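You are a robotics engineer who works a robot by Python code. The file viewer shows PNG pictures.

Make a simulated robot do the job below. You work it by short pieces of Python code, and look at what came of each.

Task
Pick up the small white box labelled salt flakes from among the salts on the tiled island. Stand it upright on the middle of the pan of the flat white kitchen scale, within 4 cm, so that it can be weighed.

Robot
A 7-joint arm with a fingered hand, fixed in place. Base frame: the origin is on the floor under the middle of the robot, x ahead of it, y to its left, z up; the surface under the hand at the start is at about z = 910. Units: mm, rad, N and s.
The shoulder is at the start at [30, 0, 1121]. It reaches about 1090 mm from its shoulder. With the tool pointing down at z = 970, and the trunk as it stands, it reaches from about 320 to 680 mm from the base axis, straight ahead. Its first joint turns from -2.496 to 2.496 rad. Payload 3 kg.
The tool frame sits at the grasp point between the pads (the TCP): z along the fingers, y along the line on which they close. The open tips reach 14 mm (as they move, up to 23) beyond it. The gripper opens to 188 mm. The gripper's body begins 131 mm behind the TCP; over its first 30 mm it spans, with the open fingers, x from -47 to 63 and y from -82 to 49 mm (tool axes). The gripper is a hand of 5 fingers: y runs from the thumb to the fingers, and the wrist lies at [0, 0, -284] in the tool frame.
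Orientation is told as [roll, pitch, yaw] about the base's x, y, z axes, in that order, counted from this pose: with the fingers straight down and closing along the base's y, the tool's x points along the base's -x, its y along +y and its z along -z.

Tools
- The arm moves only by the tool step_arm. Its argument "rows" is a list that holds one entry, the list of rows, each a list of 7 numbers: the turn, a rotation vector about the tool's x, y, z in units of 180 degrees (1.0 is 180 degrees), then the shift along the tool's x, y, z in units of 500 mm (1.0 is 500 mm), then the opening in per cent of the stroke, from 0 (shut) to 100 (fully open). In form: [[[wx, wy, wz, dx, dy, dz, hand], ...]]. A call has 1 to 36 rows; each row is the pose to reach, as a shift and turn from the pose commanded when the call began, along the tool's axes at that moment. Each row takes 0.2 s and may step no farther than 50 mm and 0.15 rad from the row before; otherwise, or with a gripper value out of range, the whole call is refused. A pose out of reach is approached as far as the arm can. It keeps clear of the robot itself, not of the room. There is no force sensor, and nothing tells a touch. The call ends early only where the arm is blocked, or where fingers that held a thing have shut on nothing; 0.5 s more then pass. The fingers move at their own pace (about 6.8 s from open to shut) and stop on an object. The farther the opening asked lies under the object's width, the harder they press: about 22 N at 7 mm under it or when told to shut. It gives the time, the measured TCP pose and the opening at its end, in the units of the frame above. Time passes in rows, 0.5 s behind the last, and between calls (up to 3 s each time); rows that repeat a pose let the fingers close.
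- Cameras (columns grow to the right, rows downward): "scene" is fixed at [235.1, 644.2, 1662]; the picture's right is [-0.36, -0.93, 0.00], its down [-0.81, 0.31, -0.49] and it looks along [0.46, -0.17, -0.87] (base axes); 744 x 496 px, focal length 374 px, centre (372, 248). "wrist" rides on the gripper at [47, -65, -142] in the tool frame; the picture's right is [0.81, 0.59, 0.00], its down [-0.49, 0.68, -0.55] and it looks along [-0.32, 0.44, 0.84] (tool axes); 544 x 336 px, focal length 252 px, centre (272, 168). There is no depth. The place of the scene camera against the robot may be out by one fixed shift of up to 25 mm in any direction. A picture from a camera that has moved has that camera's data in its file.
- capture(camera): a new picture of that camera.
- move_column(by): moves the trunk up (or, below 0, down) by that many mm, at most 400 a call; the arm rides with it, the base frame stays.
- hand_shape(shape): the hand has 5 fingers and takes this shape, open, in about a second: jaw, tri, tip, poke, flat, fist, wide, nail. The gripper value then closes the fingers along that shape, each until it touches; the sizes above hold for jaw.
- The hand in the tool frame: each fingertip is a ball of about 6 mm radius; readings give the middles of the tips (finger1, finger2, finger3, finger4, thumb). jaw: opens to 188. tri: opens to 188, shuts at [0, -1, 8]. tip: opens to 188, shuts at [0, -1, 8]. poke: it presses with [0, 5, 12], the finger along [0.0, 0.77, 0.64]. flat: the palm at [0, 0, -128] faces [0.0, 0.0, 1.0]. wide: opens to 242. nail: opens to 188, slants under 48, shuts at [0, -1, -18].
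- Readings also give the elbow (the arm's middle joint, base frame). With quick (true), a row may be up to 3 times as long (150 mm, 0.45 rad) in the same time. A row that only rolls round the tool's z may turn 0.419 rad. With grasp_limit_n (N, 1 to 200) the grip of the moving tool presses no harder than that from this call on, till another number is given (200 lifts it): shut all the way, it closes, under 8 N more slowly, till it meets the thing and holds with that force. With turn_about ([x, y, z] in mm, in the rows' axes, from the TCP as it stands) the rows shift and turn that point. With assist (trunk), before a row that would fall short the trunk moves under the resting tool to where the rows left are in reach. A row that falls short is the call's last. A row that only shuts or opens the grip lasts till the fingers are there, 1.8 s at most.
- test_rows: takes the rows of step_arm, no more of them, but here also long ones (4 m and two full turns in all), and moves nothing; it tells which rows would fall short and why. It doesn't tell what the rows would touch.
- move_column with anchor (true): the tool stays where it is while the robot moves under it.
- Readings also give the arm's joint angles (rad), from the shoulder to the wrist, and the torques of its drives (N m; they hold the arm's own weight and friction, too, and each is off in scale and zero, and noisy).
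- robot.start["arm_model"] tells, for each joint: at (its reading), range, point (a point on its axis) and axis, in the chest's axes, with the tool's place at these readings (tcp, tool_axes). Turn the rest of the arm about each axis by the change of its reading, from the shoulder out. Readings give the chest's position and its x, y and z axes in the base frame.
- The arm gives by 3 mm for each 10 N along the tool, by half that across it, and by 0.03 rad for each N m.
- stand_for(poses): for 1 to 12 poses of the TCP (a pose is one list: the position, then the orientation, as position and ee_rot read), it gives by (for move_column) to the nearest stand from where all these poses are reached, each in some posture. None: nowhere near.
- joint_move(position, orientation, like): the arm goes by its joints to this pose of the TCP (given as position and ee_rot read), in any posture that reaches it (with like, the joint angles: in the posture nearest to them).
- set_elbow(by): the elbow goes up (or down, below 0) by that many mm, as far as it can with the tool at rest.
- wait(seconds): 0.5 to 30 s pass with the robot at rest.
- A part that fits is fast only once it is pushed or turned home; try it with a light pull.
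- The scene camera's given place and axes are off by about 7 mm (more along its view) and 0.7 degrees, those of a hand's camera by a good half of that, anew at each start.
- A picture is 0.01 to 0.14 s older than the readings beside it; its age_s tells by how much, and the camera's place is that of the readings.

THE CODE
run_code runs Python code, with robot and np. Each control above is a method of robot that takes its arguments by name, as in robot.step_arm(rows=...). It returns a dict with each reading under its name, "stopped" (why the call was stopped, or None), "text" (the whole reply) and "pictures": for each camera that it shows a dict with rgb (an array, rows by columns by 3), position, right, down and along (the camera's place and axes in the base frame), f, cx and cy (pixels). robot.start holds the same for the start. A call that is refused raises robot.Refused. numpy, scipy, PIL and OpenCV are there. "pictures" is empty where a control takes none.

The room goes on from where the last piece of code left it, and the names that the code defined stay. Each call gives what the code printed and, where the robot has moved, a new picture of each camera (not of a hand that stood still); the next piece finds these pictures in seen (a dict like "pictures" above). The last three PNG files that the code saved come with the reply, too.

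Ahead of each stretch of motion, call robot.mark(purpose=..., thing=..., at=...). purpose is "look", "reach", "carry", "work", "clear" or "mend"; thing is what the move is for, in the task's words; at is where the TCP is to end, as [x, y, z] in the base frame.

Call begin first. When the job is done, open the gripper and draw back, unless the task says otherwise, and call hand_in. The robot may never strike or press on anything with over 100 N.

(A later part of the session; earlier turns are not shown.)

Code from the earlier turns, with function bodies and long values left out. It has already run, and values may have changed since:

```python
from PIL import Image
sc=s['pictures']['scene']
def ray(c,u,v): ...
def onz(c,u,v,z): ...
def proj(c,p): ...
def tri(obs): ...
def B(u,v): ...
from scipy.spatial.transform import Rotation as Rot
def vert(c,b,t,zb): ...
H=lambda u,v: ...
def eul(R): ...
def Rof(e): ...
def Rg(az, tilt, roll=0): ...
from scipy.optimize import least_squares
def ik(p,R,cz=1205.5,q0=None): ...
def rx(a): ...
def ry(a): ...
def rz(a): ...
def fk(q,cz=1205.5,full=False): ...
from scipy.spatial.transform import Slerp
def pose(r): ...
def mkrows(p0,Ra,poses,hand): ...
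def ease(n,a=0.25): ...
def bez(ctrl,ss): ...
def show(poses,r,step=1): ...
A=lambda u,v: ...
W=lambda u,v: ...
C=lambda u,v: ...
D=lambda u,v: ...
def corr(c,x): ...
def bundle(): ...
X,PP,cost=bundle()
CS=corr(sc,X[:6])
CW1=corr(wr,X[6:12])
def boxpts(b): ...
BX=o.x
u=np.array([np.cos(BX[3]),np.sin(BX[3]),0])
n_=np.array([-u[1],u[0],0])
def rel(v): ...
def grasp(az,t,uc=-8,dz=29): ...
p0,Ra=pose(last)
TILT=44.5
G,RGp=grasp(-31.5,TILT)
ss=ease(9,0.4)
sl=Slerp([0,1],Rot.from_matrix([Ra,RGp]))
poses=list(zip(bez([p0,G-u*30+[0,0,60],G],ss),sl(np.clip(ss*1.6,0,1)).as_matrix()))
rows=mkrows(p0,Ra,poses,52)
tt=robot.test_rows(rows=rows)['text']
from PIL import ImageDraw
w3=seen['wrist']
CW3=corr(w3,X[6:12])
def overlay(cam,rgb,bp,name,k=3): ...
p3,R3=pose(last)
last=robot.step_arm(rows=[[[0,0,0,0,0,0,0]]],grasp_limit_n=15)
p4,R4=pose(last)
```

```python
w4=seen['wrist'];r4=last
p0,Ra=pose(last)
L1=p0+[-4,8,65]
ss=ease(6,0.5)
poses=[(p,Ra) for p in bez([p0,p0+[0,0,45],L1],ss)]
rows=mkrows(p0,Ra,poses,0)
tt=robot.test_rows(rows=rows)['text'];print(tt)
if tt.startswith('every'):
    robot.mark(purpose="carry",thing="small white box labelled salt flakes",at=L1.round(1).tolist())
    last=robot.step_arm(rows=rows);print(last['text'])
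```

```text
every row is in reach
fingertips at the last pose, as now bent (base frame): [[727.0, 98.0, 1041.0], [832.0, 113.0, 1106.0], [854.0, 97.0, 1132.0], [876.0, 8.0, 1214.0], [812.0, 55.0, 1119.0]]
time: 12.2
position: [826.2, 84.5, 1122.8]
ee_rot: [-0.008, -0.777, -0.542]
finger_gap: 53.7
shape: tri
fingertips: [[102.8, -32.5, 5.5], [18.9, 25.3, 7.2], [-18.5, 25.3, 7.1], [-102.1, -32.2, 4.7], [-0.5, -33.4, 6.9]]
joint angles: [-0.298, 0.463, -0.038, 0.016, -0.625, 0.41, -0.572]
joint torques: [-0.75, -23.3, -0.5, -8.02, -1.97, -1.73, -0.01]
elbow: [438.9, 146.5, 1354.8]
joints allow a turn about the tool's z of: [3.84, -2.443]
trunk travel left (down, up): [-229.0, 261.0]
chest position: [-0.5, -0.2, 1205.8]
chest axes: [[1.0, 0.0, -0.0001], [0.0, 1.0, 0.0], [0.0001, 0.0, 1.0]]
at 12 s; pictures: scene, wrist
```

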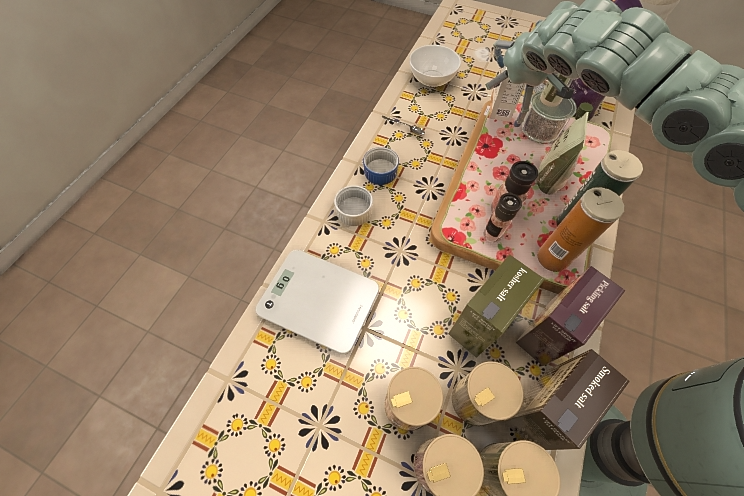

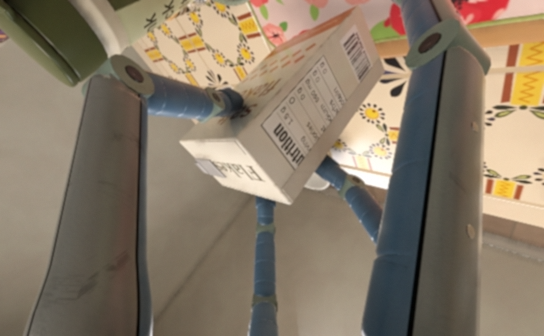

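```python
w5=seen['wrist'];r5=last
E=lambda u,v:(240+u/8,235+v/8)
edges={'s':[[E(540,143),E(1050,362)],[E(1100,470),E(895,890)],[E(780,932),E(180,660)],[E(145,555),E(390,160)]],
       'w1':[[W(461,580),W(477,715)],[W(490,543),W(650,559)],[W(679,600),W(670,730)],[W(500,735),W(650,746)]]}
def f(b):
    cx,cy,z,a,L,Wd=b;uu=np.array([np.cos(a),np.sin(a),0]);nn=np.array([-uu[1],uu[0],0]);res=[]
    for k,cam in(('s',CS),('w1',CW1)):
        for e,(d,h) in zip(edges[k],[(-nn,Wd/2),(-uu,L/2),(nn,Wd/2),(uu,L/2)]):
            for uv in e: res.append((onz(cam,*uv,z)-[cx,cy,z])@d-h)
    return res
o=least_squares(f,[548,650,927,0.8,210,170]);SC=o.x;print(SC,np.round(o.fun,1))
su=np.array([np.cos(SC[3]),np.sin(SC[3]),0])
# box bottom centre in the tool frame
bt=R4.T@(BX[:3]-[0,0,BX[6]]-p4);print(bt)
RS=rz(np.radians(62))@R4
TGT=SC[:3]-su*7
HOV=TGT-RS@bt+[0,0,35];print(HOV,eul(RS))
p0,Ra=pose(last)
ss=ease(22,0.3);sl=Slerp([0,1],Rot.from_matrix([Ra,RS]))
poses=list(zip(bez([p0,[820,300,1150],[640,560,1150],HOV],ss),sl(ss).as_matrix()))
F1=np.array([103,-33,5.])
show(poses,last)
rows=mkrows(p0,Ra,poses,0)
print(robot.test_rows(rows=mkrows(p0,Ra,poses+[(HOV-[0,0,37],RS)],0))['text'])
```

```text
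[550.403 651.903 924.663   0.793 220.452 170.715] [ 2.7 -1.   0.5 -2.2 -1.8 -2.1 -0.2 -0.7 -1.2 -0.4 -0.5  2.2  1.5  2.5
  2.6 -1.7]
[62.08  -1.31  84.101]
[ 531.716  640.922 1063.118] [-0.007 -0.779  0.537]
0 [ 826.   89. 1123.] step 5 f1 [ 749.   96. 1048.] [-0.3   0.47 -0.04  0.   -0.62  0.42 -0.59] 0.0
1 [ 825.  102. 1125.] step 13 f1 [ 748.  108. 1049.] [-0.3   0.47 -0.05 -0.   -0.61  0.42 -0.6 ] 0.0
2 [ 823.  123. 1127.] step 21 f1 [ 746.  126. 1052.] [-0.31  0.47 -0.06 -0.   -0.61  0.42 -0.61] 0.0
3 [ 819.  151. 1130.] step 28 f1 [ 742.  151. 1055.] [-0.32  0.47 -0.08  0.   -0.6   0.42 -0.61] 0.0
4 [ 812.  184. 1133.] step 33 f1 [ 735.  179. 1057.] [-0.33  0.46 -0.09  0.01 -0.59  0.41 -0.61] 0.0
5 [ 803.  219. 1136.] step 37 f1 [ 726.  210. 1060.] [-0.34  0.45 -0.11  0.02 -0.58  0.4  -0.61] 0.0
6 [ 791.  256. 1137.] step 38 f1 [ 715.  241. 1062.] [-0.35  0.45 -0.13  0.03 -0.56  0.4  -0.6 ] 0.0
7 [ 778.  291. 1138.] step 38 f1 [ 702.  272. 1063.] [-0.36  0.44 -0.15  0.04 -0.54  0.39 -0.6 ] 0.0
8 [ 762.  326. 1139.] step 38 f1 [ 689.  303. 1063.] [-0.38  0.43 -0.17  0.05 -0.53  0.38 -0.6 ] 0.0
9 [ 746.  361. 1138.] step 38 f1 [ 674.  332. 1063.] [-0.39  0.43 -0.2   0.05 -0.51  0.38 -0.6 ] 0.0
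10 [ 728.  395. 1137.] step 38 f1 [ 658.  362. 1061.] [-0.4   0.43 -0.22  0.06 -0.5   0.37 -0.61] 0.0
11 [ 709.  428. 1135.] step 38 f1 [ 641.  390. 1059.] [-0.42  0.42 -0.23  0.06 -0.48  0.37 -0.61] 0.0
12 [ 689.  460. 1131.] step 38 f1 [ 623.  418. 1055.] [-0.43  0.43 -0.25  0.06 -0.47  0.36 -0.62] 0.0
13 [ 667.  491. 1126.] step 38 f1 [ 605.  446. 1051.] [-0.44  0.43 -0.27  0.05 -0.46  0.36 -0.63] 0.0
14 [ 645.  522. 1120.] step 38 f1 [ 585.  472. 1045.] [-0.46  0.43 -0.29  0.05 -0.46  0.36 -0.64] 0.0
15 [ 622.  551. 1113.] step 38 f1 [ 565.  498. 1037.] [-0.47  0.44 -0.31  0.05 -0.46  0.35 -0.65] 0.0
16 [ 599.  578. 1103.] step 37 f1 [ 545.  522. 1028.] [-0.49  0.45 -0.32  0.04 -0.46  0.35 -0.65] 0.0
17 [ 577.  601. 1093.] step 33 f1 [ 527.  542. 1017.] [-0.5   0.46 -0.34  0.04 -0.47  0.34 -0.66] 0.0
18 [ 558.  619. 1082.] step 28 f1 [ 511.  558. 1006.] [-0.51  0.46 -0.35  0.04 -0.48  0.33 -0.65] 0.0
19 [ 544.  631. 1072.] step 21 f1 [499. 569. 996.] [-0.51  0.47 -0.36  0.04 -0.49  0.33 -0.65] 0.0
20 [ 535.  639. 1066.] step 13 f1 [491. 575. 990.] [-0.52  0.47 -0.37  0.05 -0.49  0.32 -0.65] 0.0
21 [ 532.  641. 1063.] step 4 f1 [489. 577. 987.] [-0.52  0.47 -0.37  0.05 -0.5   0.32 -0.65] 0.0
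every row is in reach
fingertips at the last pose, as now bent (base frame): [[490.0, 579.0, 952.0], [512.0, 660.0, 1008.0], [535.0, 673.0, 1034.0], [615.0, 653.0, 1095.0], [553.0, 616.0, 1022.0]]
at 12 s; pictures: scene, wrist
```

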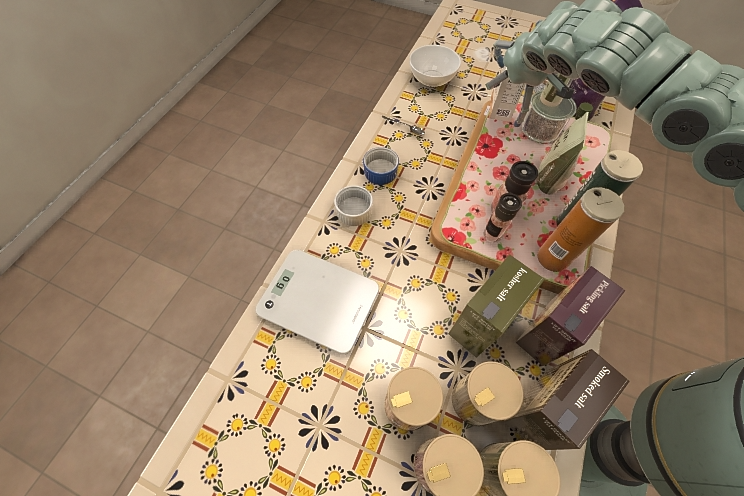

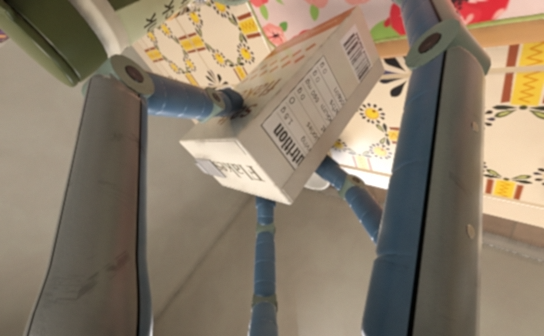

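```python
robot.mark(purpose="carry",thing="small white box labelled salt flakes",at=HOV.round(1).tolist())
last=robot.step_arm(rows=rows);print(last['text'])
```

```text
time: 17.1
position: [531.6, 643.0, 1063.5]
ee_rot: [-0.011, -0.785, 0.534]
finger_gap: 53.8
shape: tri
fingertips: [[102.8, -32.5, 5.5], [18.9, 25.3, 7.2], [-18.5, 25.3, 7.1], [-102.1, -32.2, 4.7], [-0.5, -33.4, 6.9]]
joint angles: [-0.539, 0.461, -0.36, 0.061, -0.496, 0.309, -0.625]
joint torques: [-0.17, -21.4, 1.08, -8.88, -1.43, -1.83, -0.09]
elbow: [256.4, 345.4, 1330.3]
joints allow a turn about the tool's z of: [4.014, -2.269]
trunk travel left (down, up): [-229.0, 261.0]
chest position: [-0.6, -0.1, 1205.4]
chest axes: [[1.0, 0.0, 0.0], [0.0, 1.0, -0.0001], [0.0, 0.0001, 1.0]]
at 17 s; pictures: scene, wrist
```

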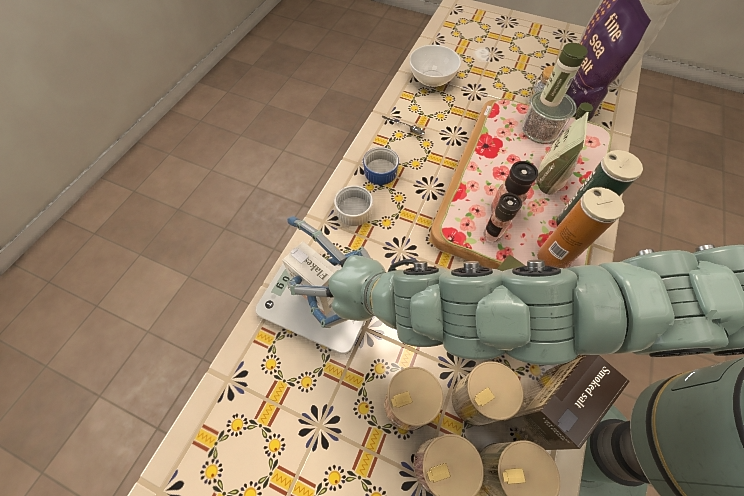

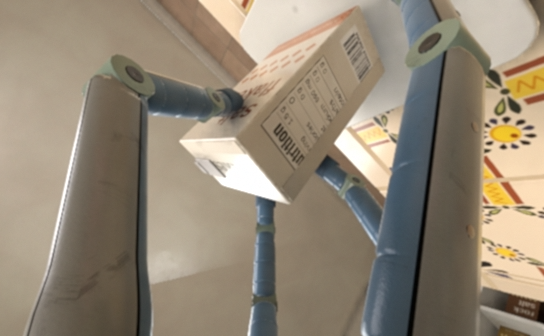

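```python
w6=seen['wrist'];s6=seen['scene'];r6=last;CW6=corr(w6,X[6:12]);p6,R6=pose(last)
bp={k:p6+R6@R3.T@(v-p3) for k,v in boxpts(BX).items()}
sn=np.array([-su[1],su[0],0])
for i,a in enumerate(np.linspace(-1,1,7)):
    for j,sg in enumerate((-1,1)):
        bp[f'a{i}{j}']=SC[:3]+su*a*SC[4]/2+sn*sg*SC[5]/2
        bp[f'e{i}{j}']=SC[:3]+su*sg*SC[4]/2+sn*a*SC[5]/2
overlay(CW6,w6['rgb'],bp,'a.png')
I=Image.new('RGB',(1760,880))
for i,w in enumerate((w3,w6)): I.paste(Image.fromarray(w['rgb']).crop((170,0,390,220)).resize((880,880),Image.BICUBIC),(880*i,0))
I.save('b.png')
Image.fromarray(s6['rgb']).crop((240,205,400,370)).resize((1120,1155),Image.BICUBIC).save('c.png')
print({k:((proj(CS,v)-[240,205])*7).round() for k,v in bp.items() if k[0]=='t'})
```

```text
{'tNL': array([536., 605.]), 'tNR': array([681., 462.]), 'tFL': array([296., 395.]), 'tFR': array([443., 263.])}
at 17 s; pictures: a.png, b.png, c.png
```

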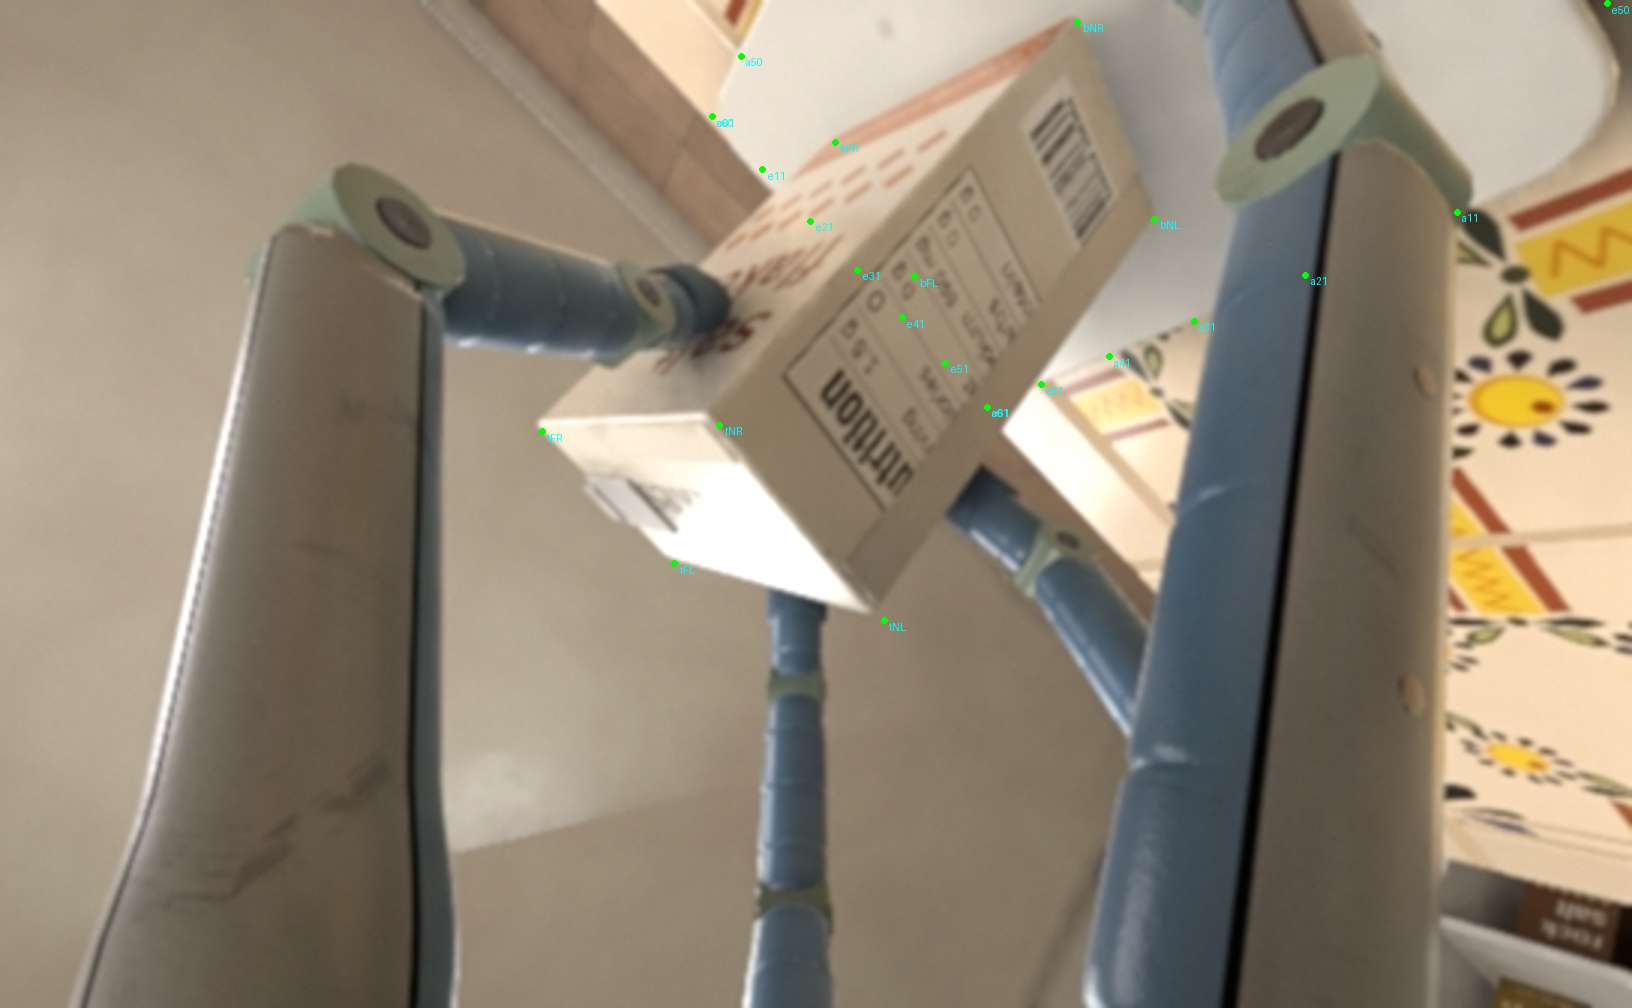

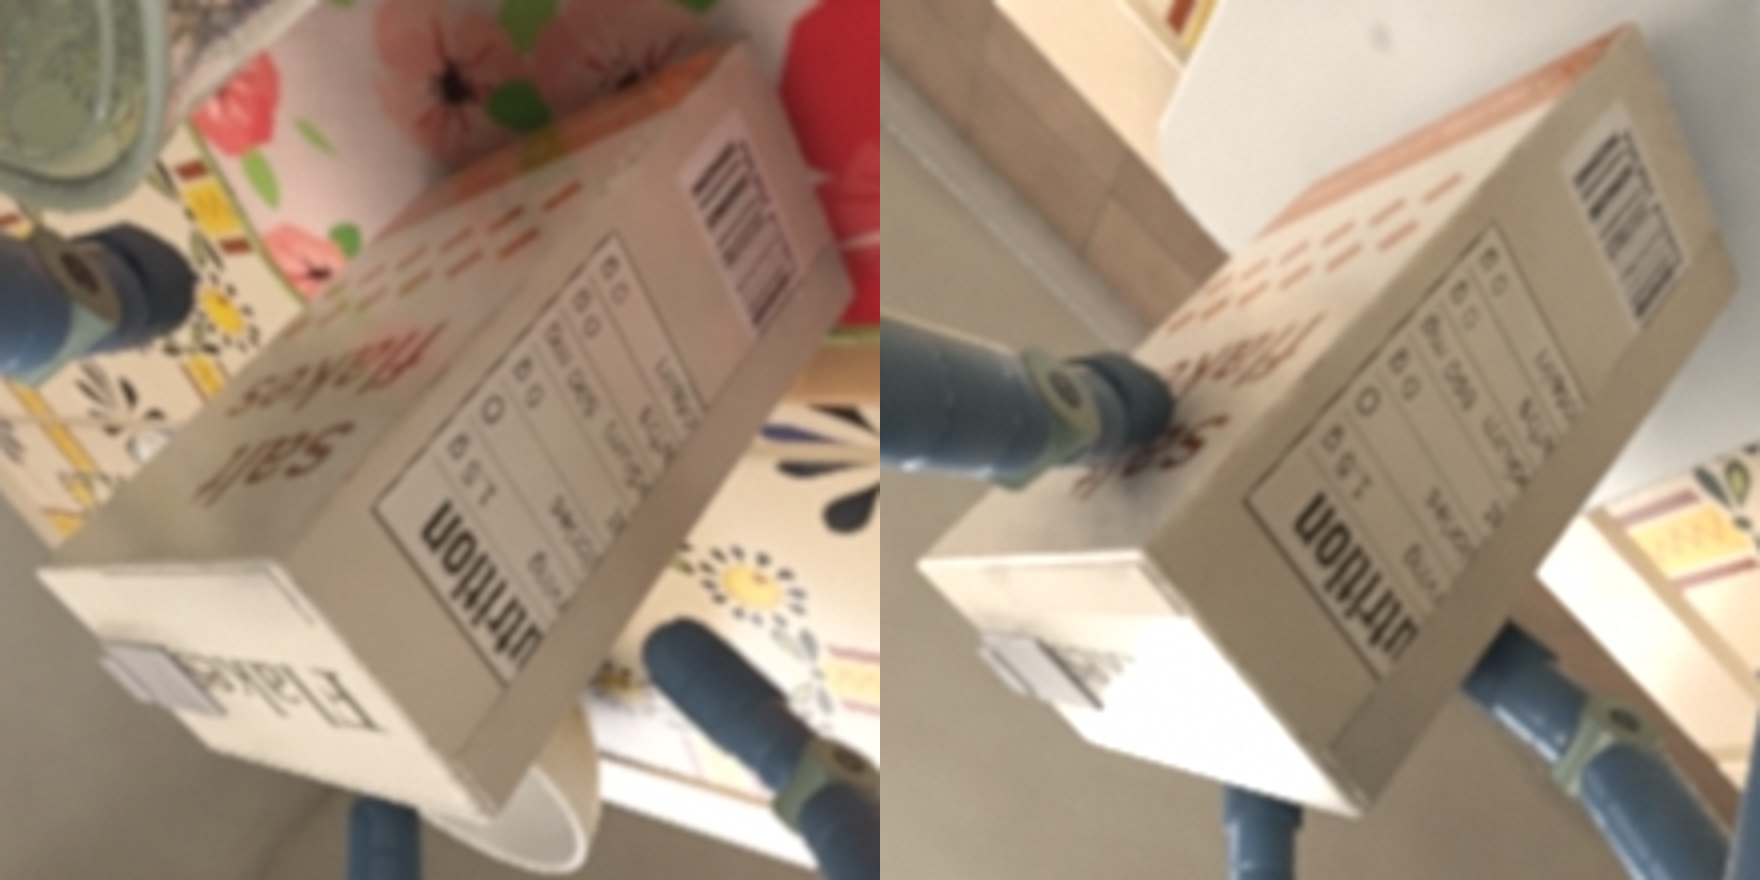

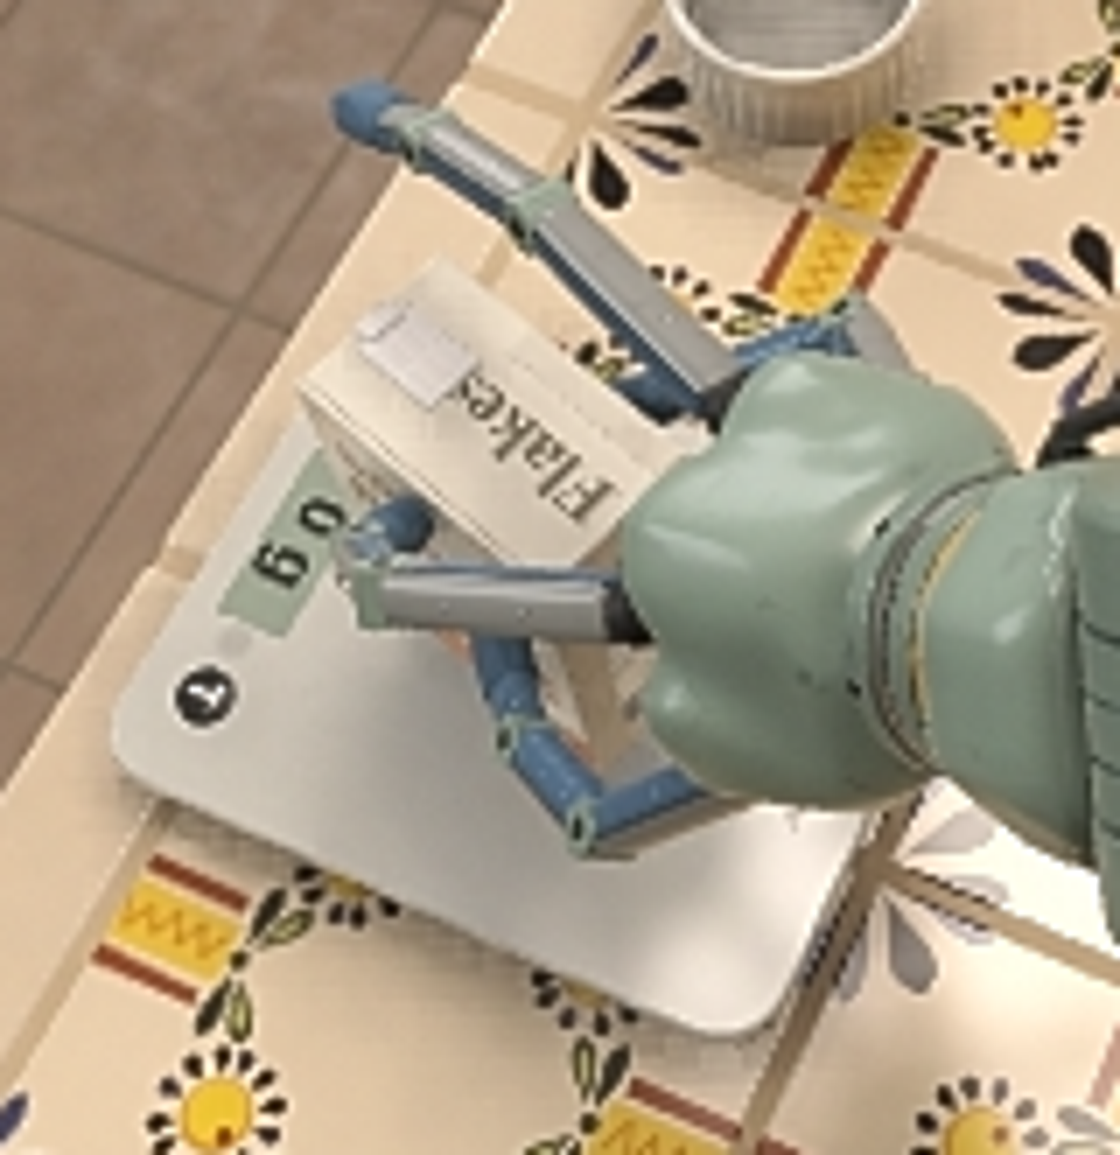

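```python
sp=tri([(CS,*E(668,333)),(CW6,*W(884,28))]);print(sp)
zs=[v[2] for k,v in bp.items() if k[0]=='b'];print(zs)
drop=float(np.clip(np.mean(zs)-1-sp[0][2],30,35));print(drop)
p0,Ra=pose(last)
SET=p0-[0,0,drop]
fr=[0.12,0.38,0.64,0.82,0.92,0.97,1.0];sl=Slerp([0,1],Rot.from_matrix([Ra,RS]))
poses=[(p0+(SET-p0)*x,sl(x).as_matrix()) for x in fr]
robot.mark(purpose="carry",thing="small white box labelled salt flakes",at=SET.round(1).tolist())
last=robot.step_arm(rows=mkrows(p0,Ra,poses,0));print(last['text'])
c=robot.capture(camera='scene')['pictures']['scene']
Image.fromarray(c['rgb']).crop((240,205,400,370)).resize((1120,1155),Image.BICUBIC).save('c.png')
```

```text
(array([592.6, 626.3, 931.7]), [array([ 0. , -0.2]), array([0.4, 0.1])])
[np.float64(959.6579780107721), np.float64(959.7147907837391), np.float64(960.1711358633617), np.float64(960.2279486363286)]
30.0
time: 19.0
position: [532.6, 643.0, 1034.1]
ee_rot: [-0.009, -0.781, 0.539]
finger_gap: 54.1
shape: tri
fingertips: [[102.8, -32.5, 5.5], [18.9, 25.3, 7.2], [-18.5, 25.3, 7.1], [-102.1, -32.2, 4.7], [-0.5, -33.4, 6.9]]
joint angles: [-0.541, 0.478, -0.358, 0.065, -0.55, 0.293, -0.59]
joint torques: [-0.85, -19.84, 0.64, -6.86, -1.38, -1.47, 0.01]
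elbow: [259.6, 346.9, 1313.8]
joints allow a turn about the tool's z of: [3.84, -2.269]
trunk travel left (down, up): [-229.0, 261.0]
chest position: [-0.5, -0.1, 1205.4]
chest axes: [[1.0, 0.0, -0.0001], [0.0, 1.0, -0.0001], [0.0001, 0.0001, 1.0]]
at 19 s; pictures: scene, wrist, c.png
```

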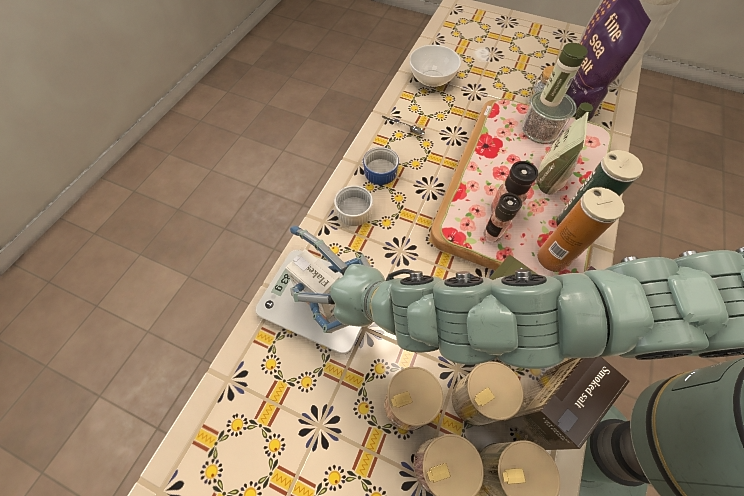

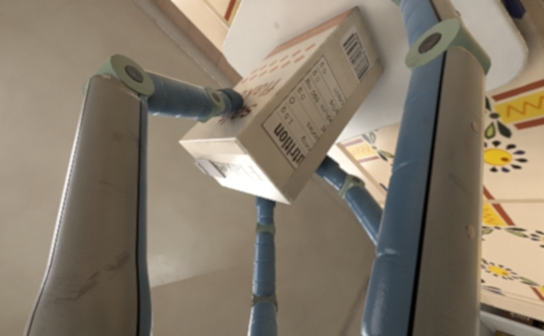

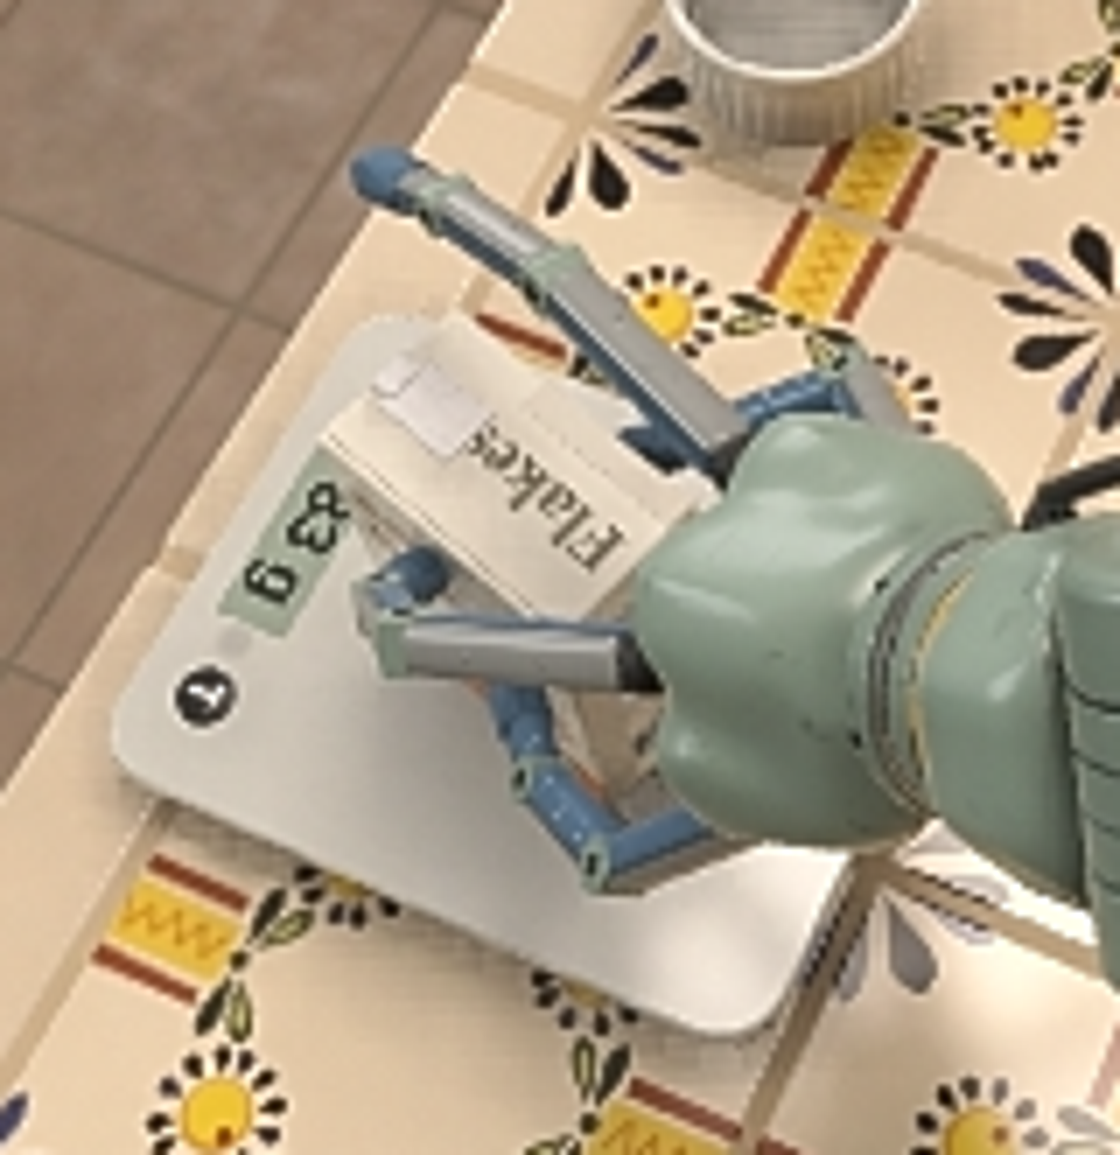

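```python
p7,R7=pose(last)
robot.mark(purpose="clear",thing="small white box labelled salt flakes",at=p7.tolist())
last=robot.step_arm(rows=[[[0,0,0,0,0,0,55]]]);print(last['text'])
```

```text
time: 20.5
position: [532.5, 643.0, 1033.9]
ee_rot: [0.0, -0.775, 0.532]
finger_gap: 102.8
shape: tri
fingertips: [[137.5, -44.8, -18.1], [33.9, 46.7, 8.3], [-33.5, 46.2, 7.9], [-137.8, -45.8, -17.8], [-1.1, -58.6, 7.5]]
joint angles: [-0.541, 0.48, -0.356, 0.063, -0.536, 0.295, -0.599]
joint torques: [-0.44, -15.16, 0.5, -3.81, -0.93, -0.51, -0.06]
elbow: [261.3, 347.5, 1313.9]
joints allow a turn about the tool's z of: [3.84, -2.269]
trunk travel left (down, up): [-229.0, 261.0]
chest position: [-0.6, -0.2, 1205.4]
chest axes: [[1.0, 0.0, 0.0], [0.0, 1.0, 0.0], [0.0, 0.0, 1.0]]
at 21 s; pictures: scene, wrist
```

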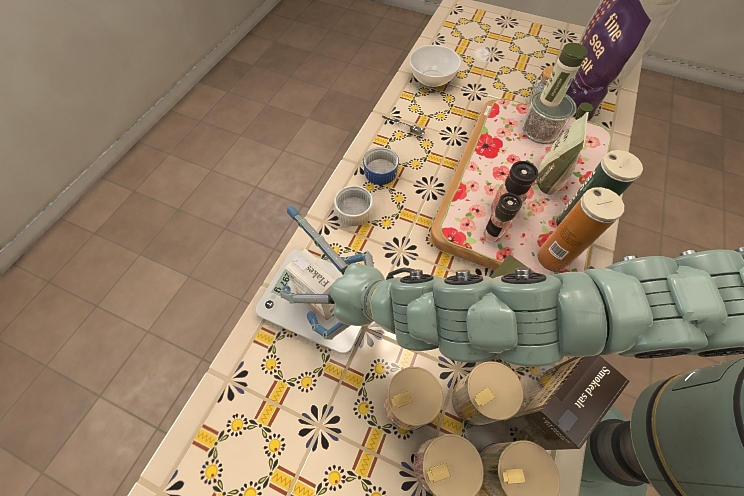

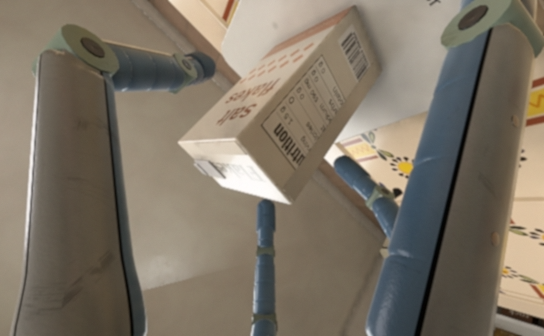

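```python
p0,Ra=pose(last);u2=rz(np.radians(62))@u
END=p0-u2*85+[0,0,175]
ss=ease(9,0.4)
poses=[(p0+(END-p0)*x,Ra) for x in ss]
rows=mkrows(p0,Ra,poses,list(np.linspace(58,75,9)))
tt=robot.test_rows(rows=rows)['text'];print(tt)
if tt.startswith('every'):
    robot.mark(purpose="clear",thing="small white box labelled salt flakes",at=END.round(1).tolist())
    last=robot.step_arm(rows=rows);print(last['text'])
```

```text
every row is in reach
fingertips at the last pose, as now bent (base frame): [[385.0, 507.0, 1125.0], [417.0, 633.0, 1179.0], [459.0, 658.0, 1227.0], [554.0, 608.0, 1318.0], [491.0, 555.0, 1204.0]]
time: 22.7
position: [455.8, 602.0, 1208.6]
ee_rot: [-0.003, -0.777, 0.538]
finger_gap: 137.6
shape: tri
fingertips: [[137.5, -44.8, -18.1], [45.5, 62.0, 8.3], [-44.6, 62.3, 7.9], [-137.8, -45.8, -17.8], [-0.1, -75.7, 7.8]]
joint angles: [-0.552, 0.258, -0.405, 0.171, 0.009, 0.302, -0.759]
joint torques: [-0.37, -12.03, 4.76, -2.68, -0.92, -0.76, 0.0]
elbow: [168.2, 309.7, 1473.7]
joints allow a turn about the tool's z of: [3.665, -2.269]
trunk travel left (down, up): [-229.0, 261.0]
chest position: [-0.9, -0.3, 1205.4]
chest axes: [[1.0, 0.0, 0.0002], [0.0, 1.0, 0.0001], [-0.0002, -0.0001, 1.0]]
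at 23 s; pictures: scene, wrist
```

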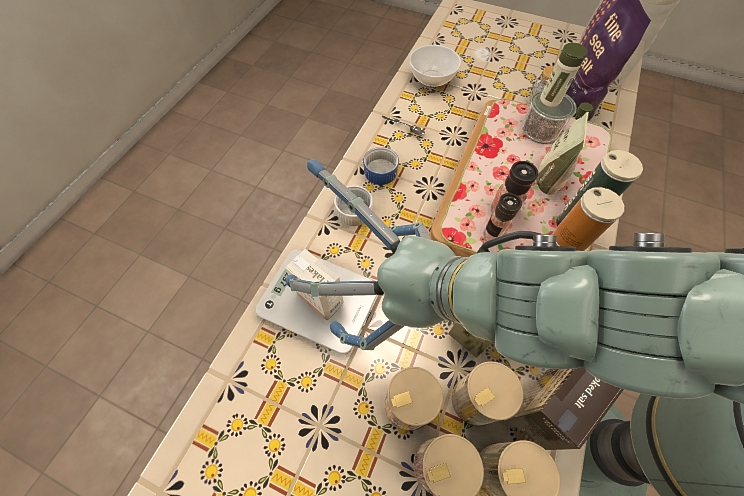

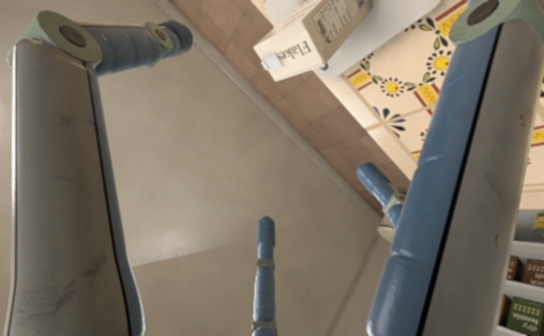

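```python
s9=seen['scene']
cb=p7+R7@bt;print('box base',cb,'offset',np.linalg.norm((cb-SC[:3])[:2]))
bp={k:p7+R7@R3.T@(v-p3) for k,v in boxpts(BX).items()};bp['mid']=np.array([*SC[:2],930])
overlay(CS,s9['rgb'],bp,'a.png',7);Image.open('a.png').crop((240*7,225*7,400*7,370*7)).save('a.png')
overlay(corr(seen['wrist'],X[6:12]),seen['wrist']['rgb'],bp,'b.png',2)
d=np.abs(s9['rgb'].astype(int)-sc['rgb']).max(2)
Image.fromarray(np.clip(d*3,0,255).astype('uint8')).resize((1488,992)).save('c.png')
```

```text
box base [546.625 648.98  930.678] offset 4.776822536120459
at 23 s; pictures: a.png, b.png, c.png
```

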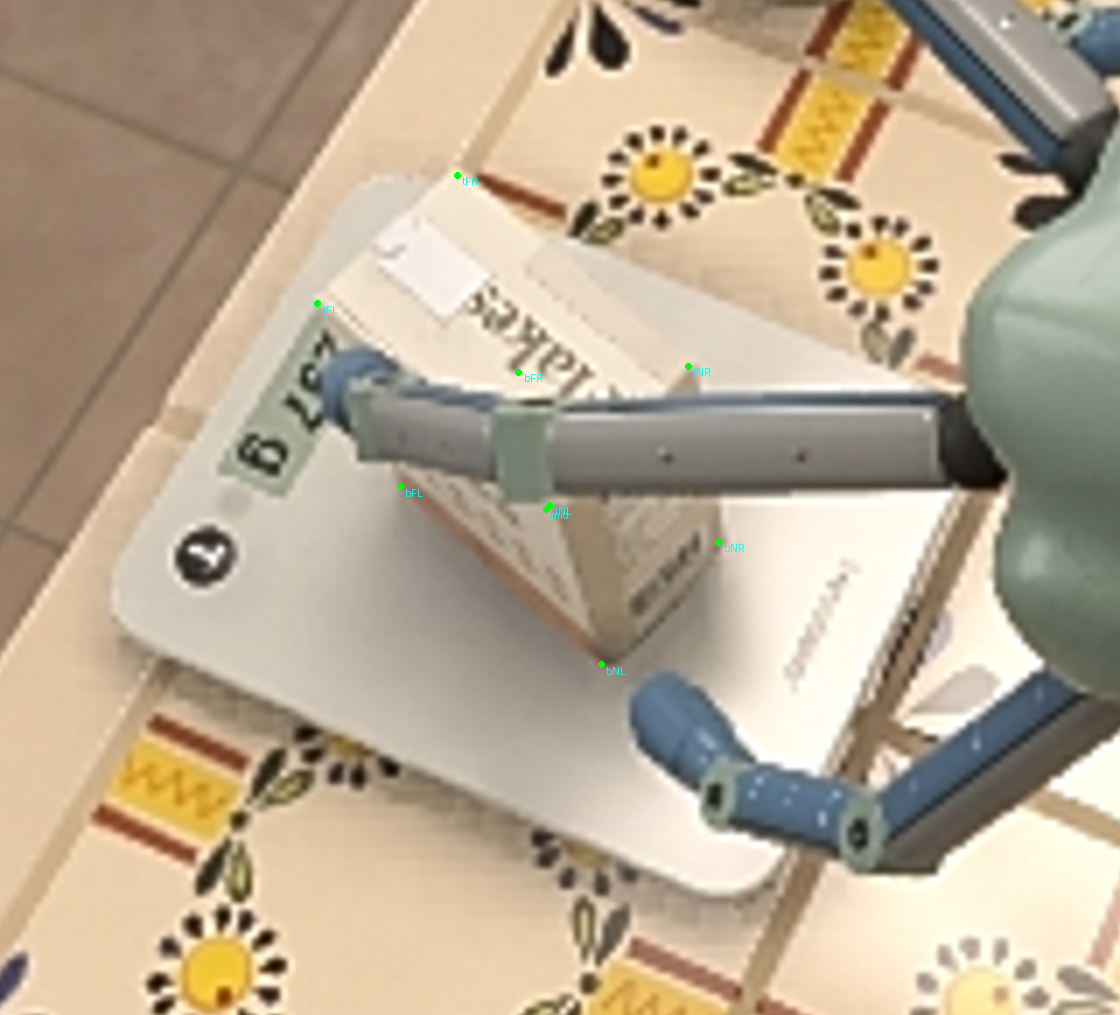

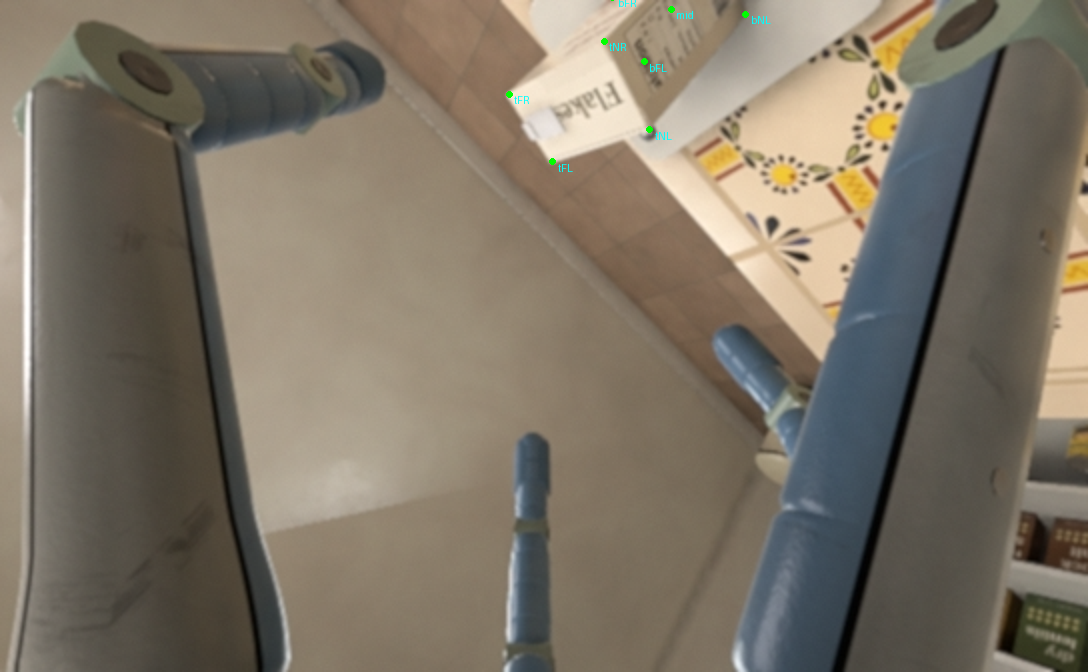

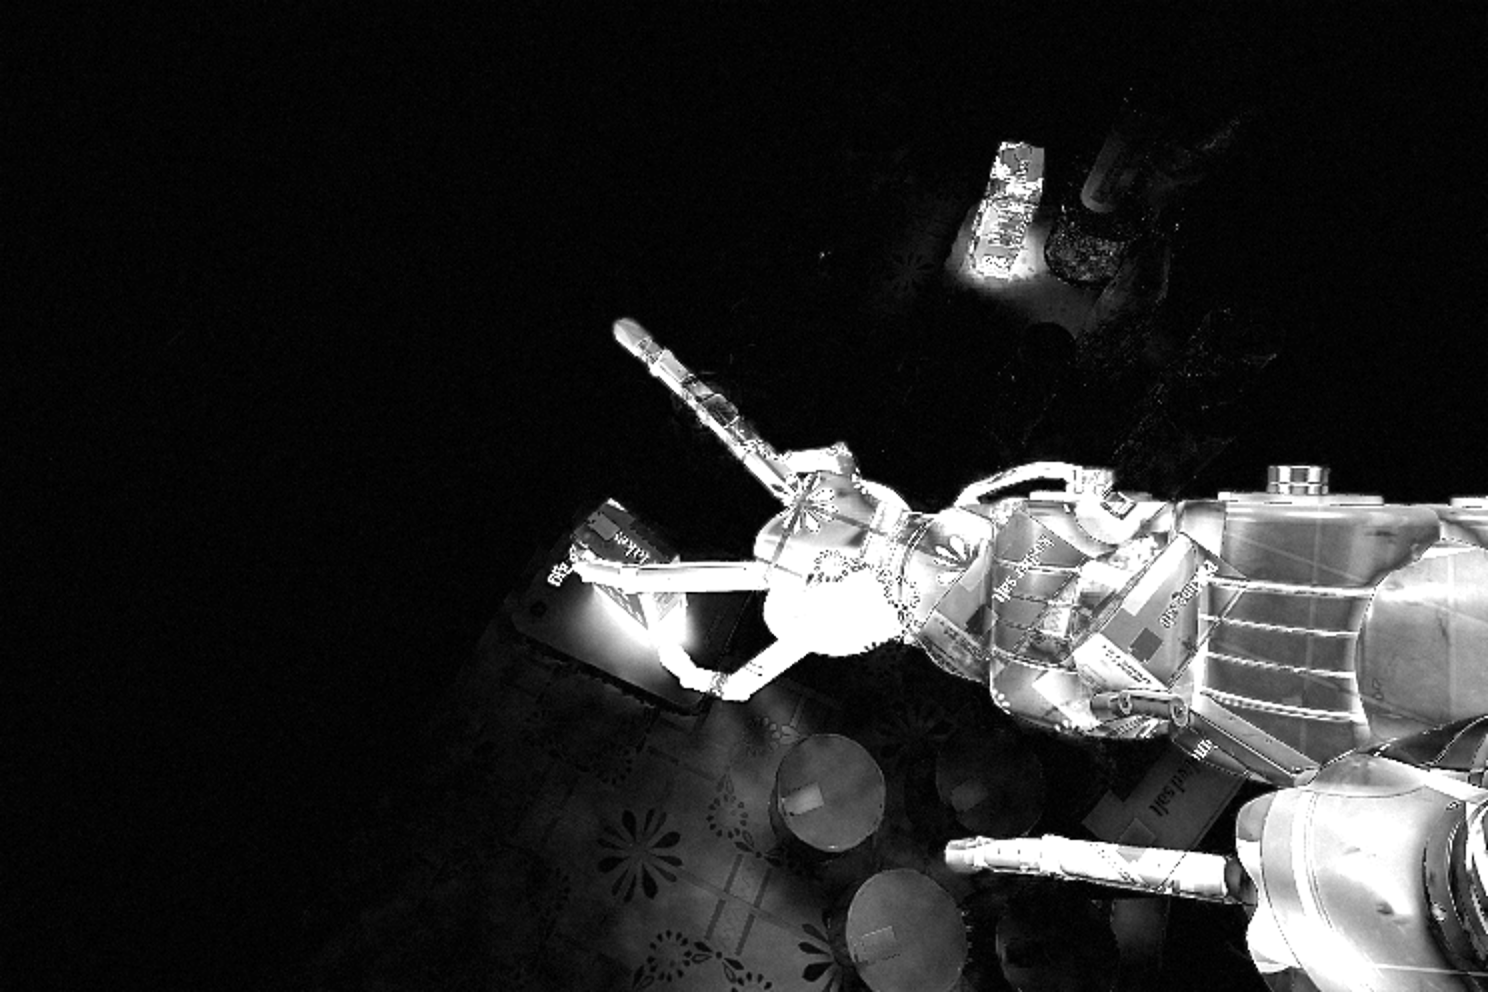

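Request:
hand_in()

```text
Handed in.
```

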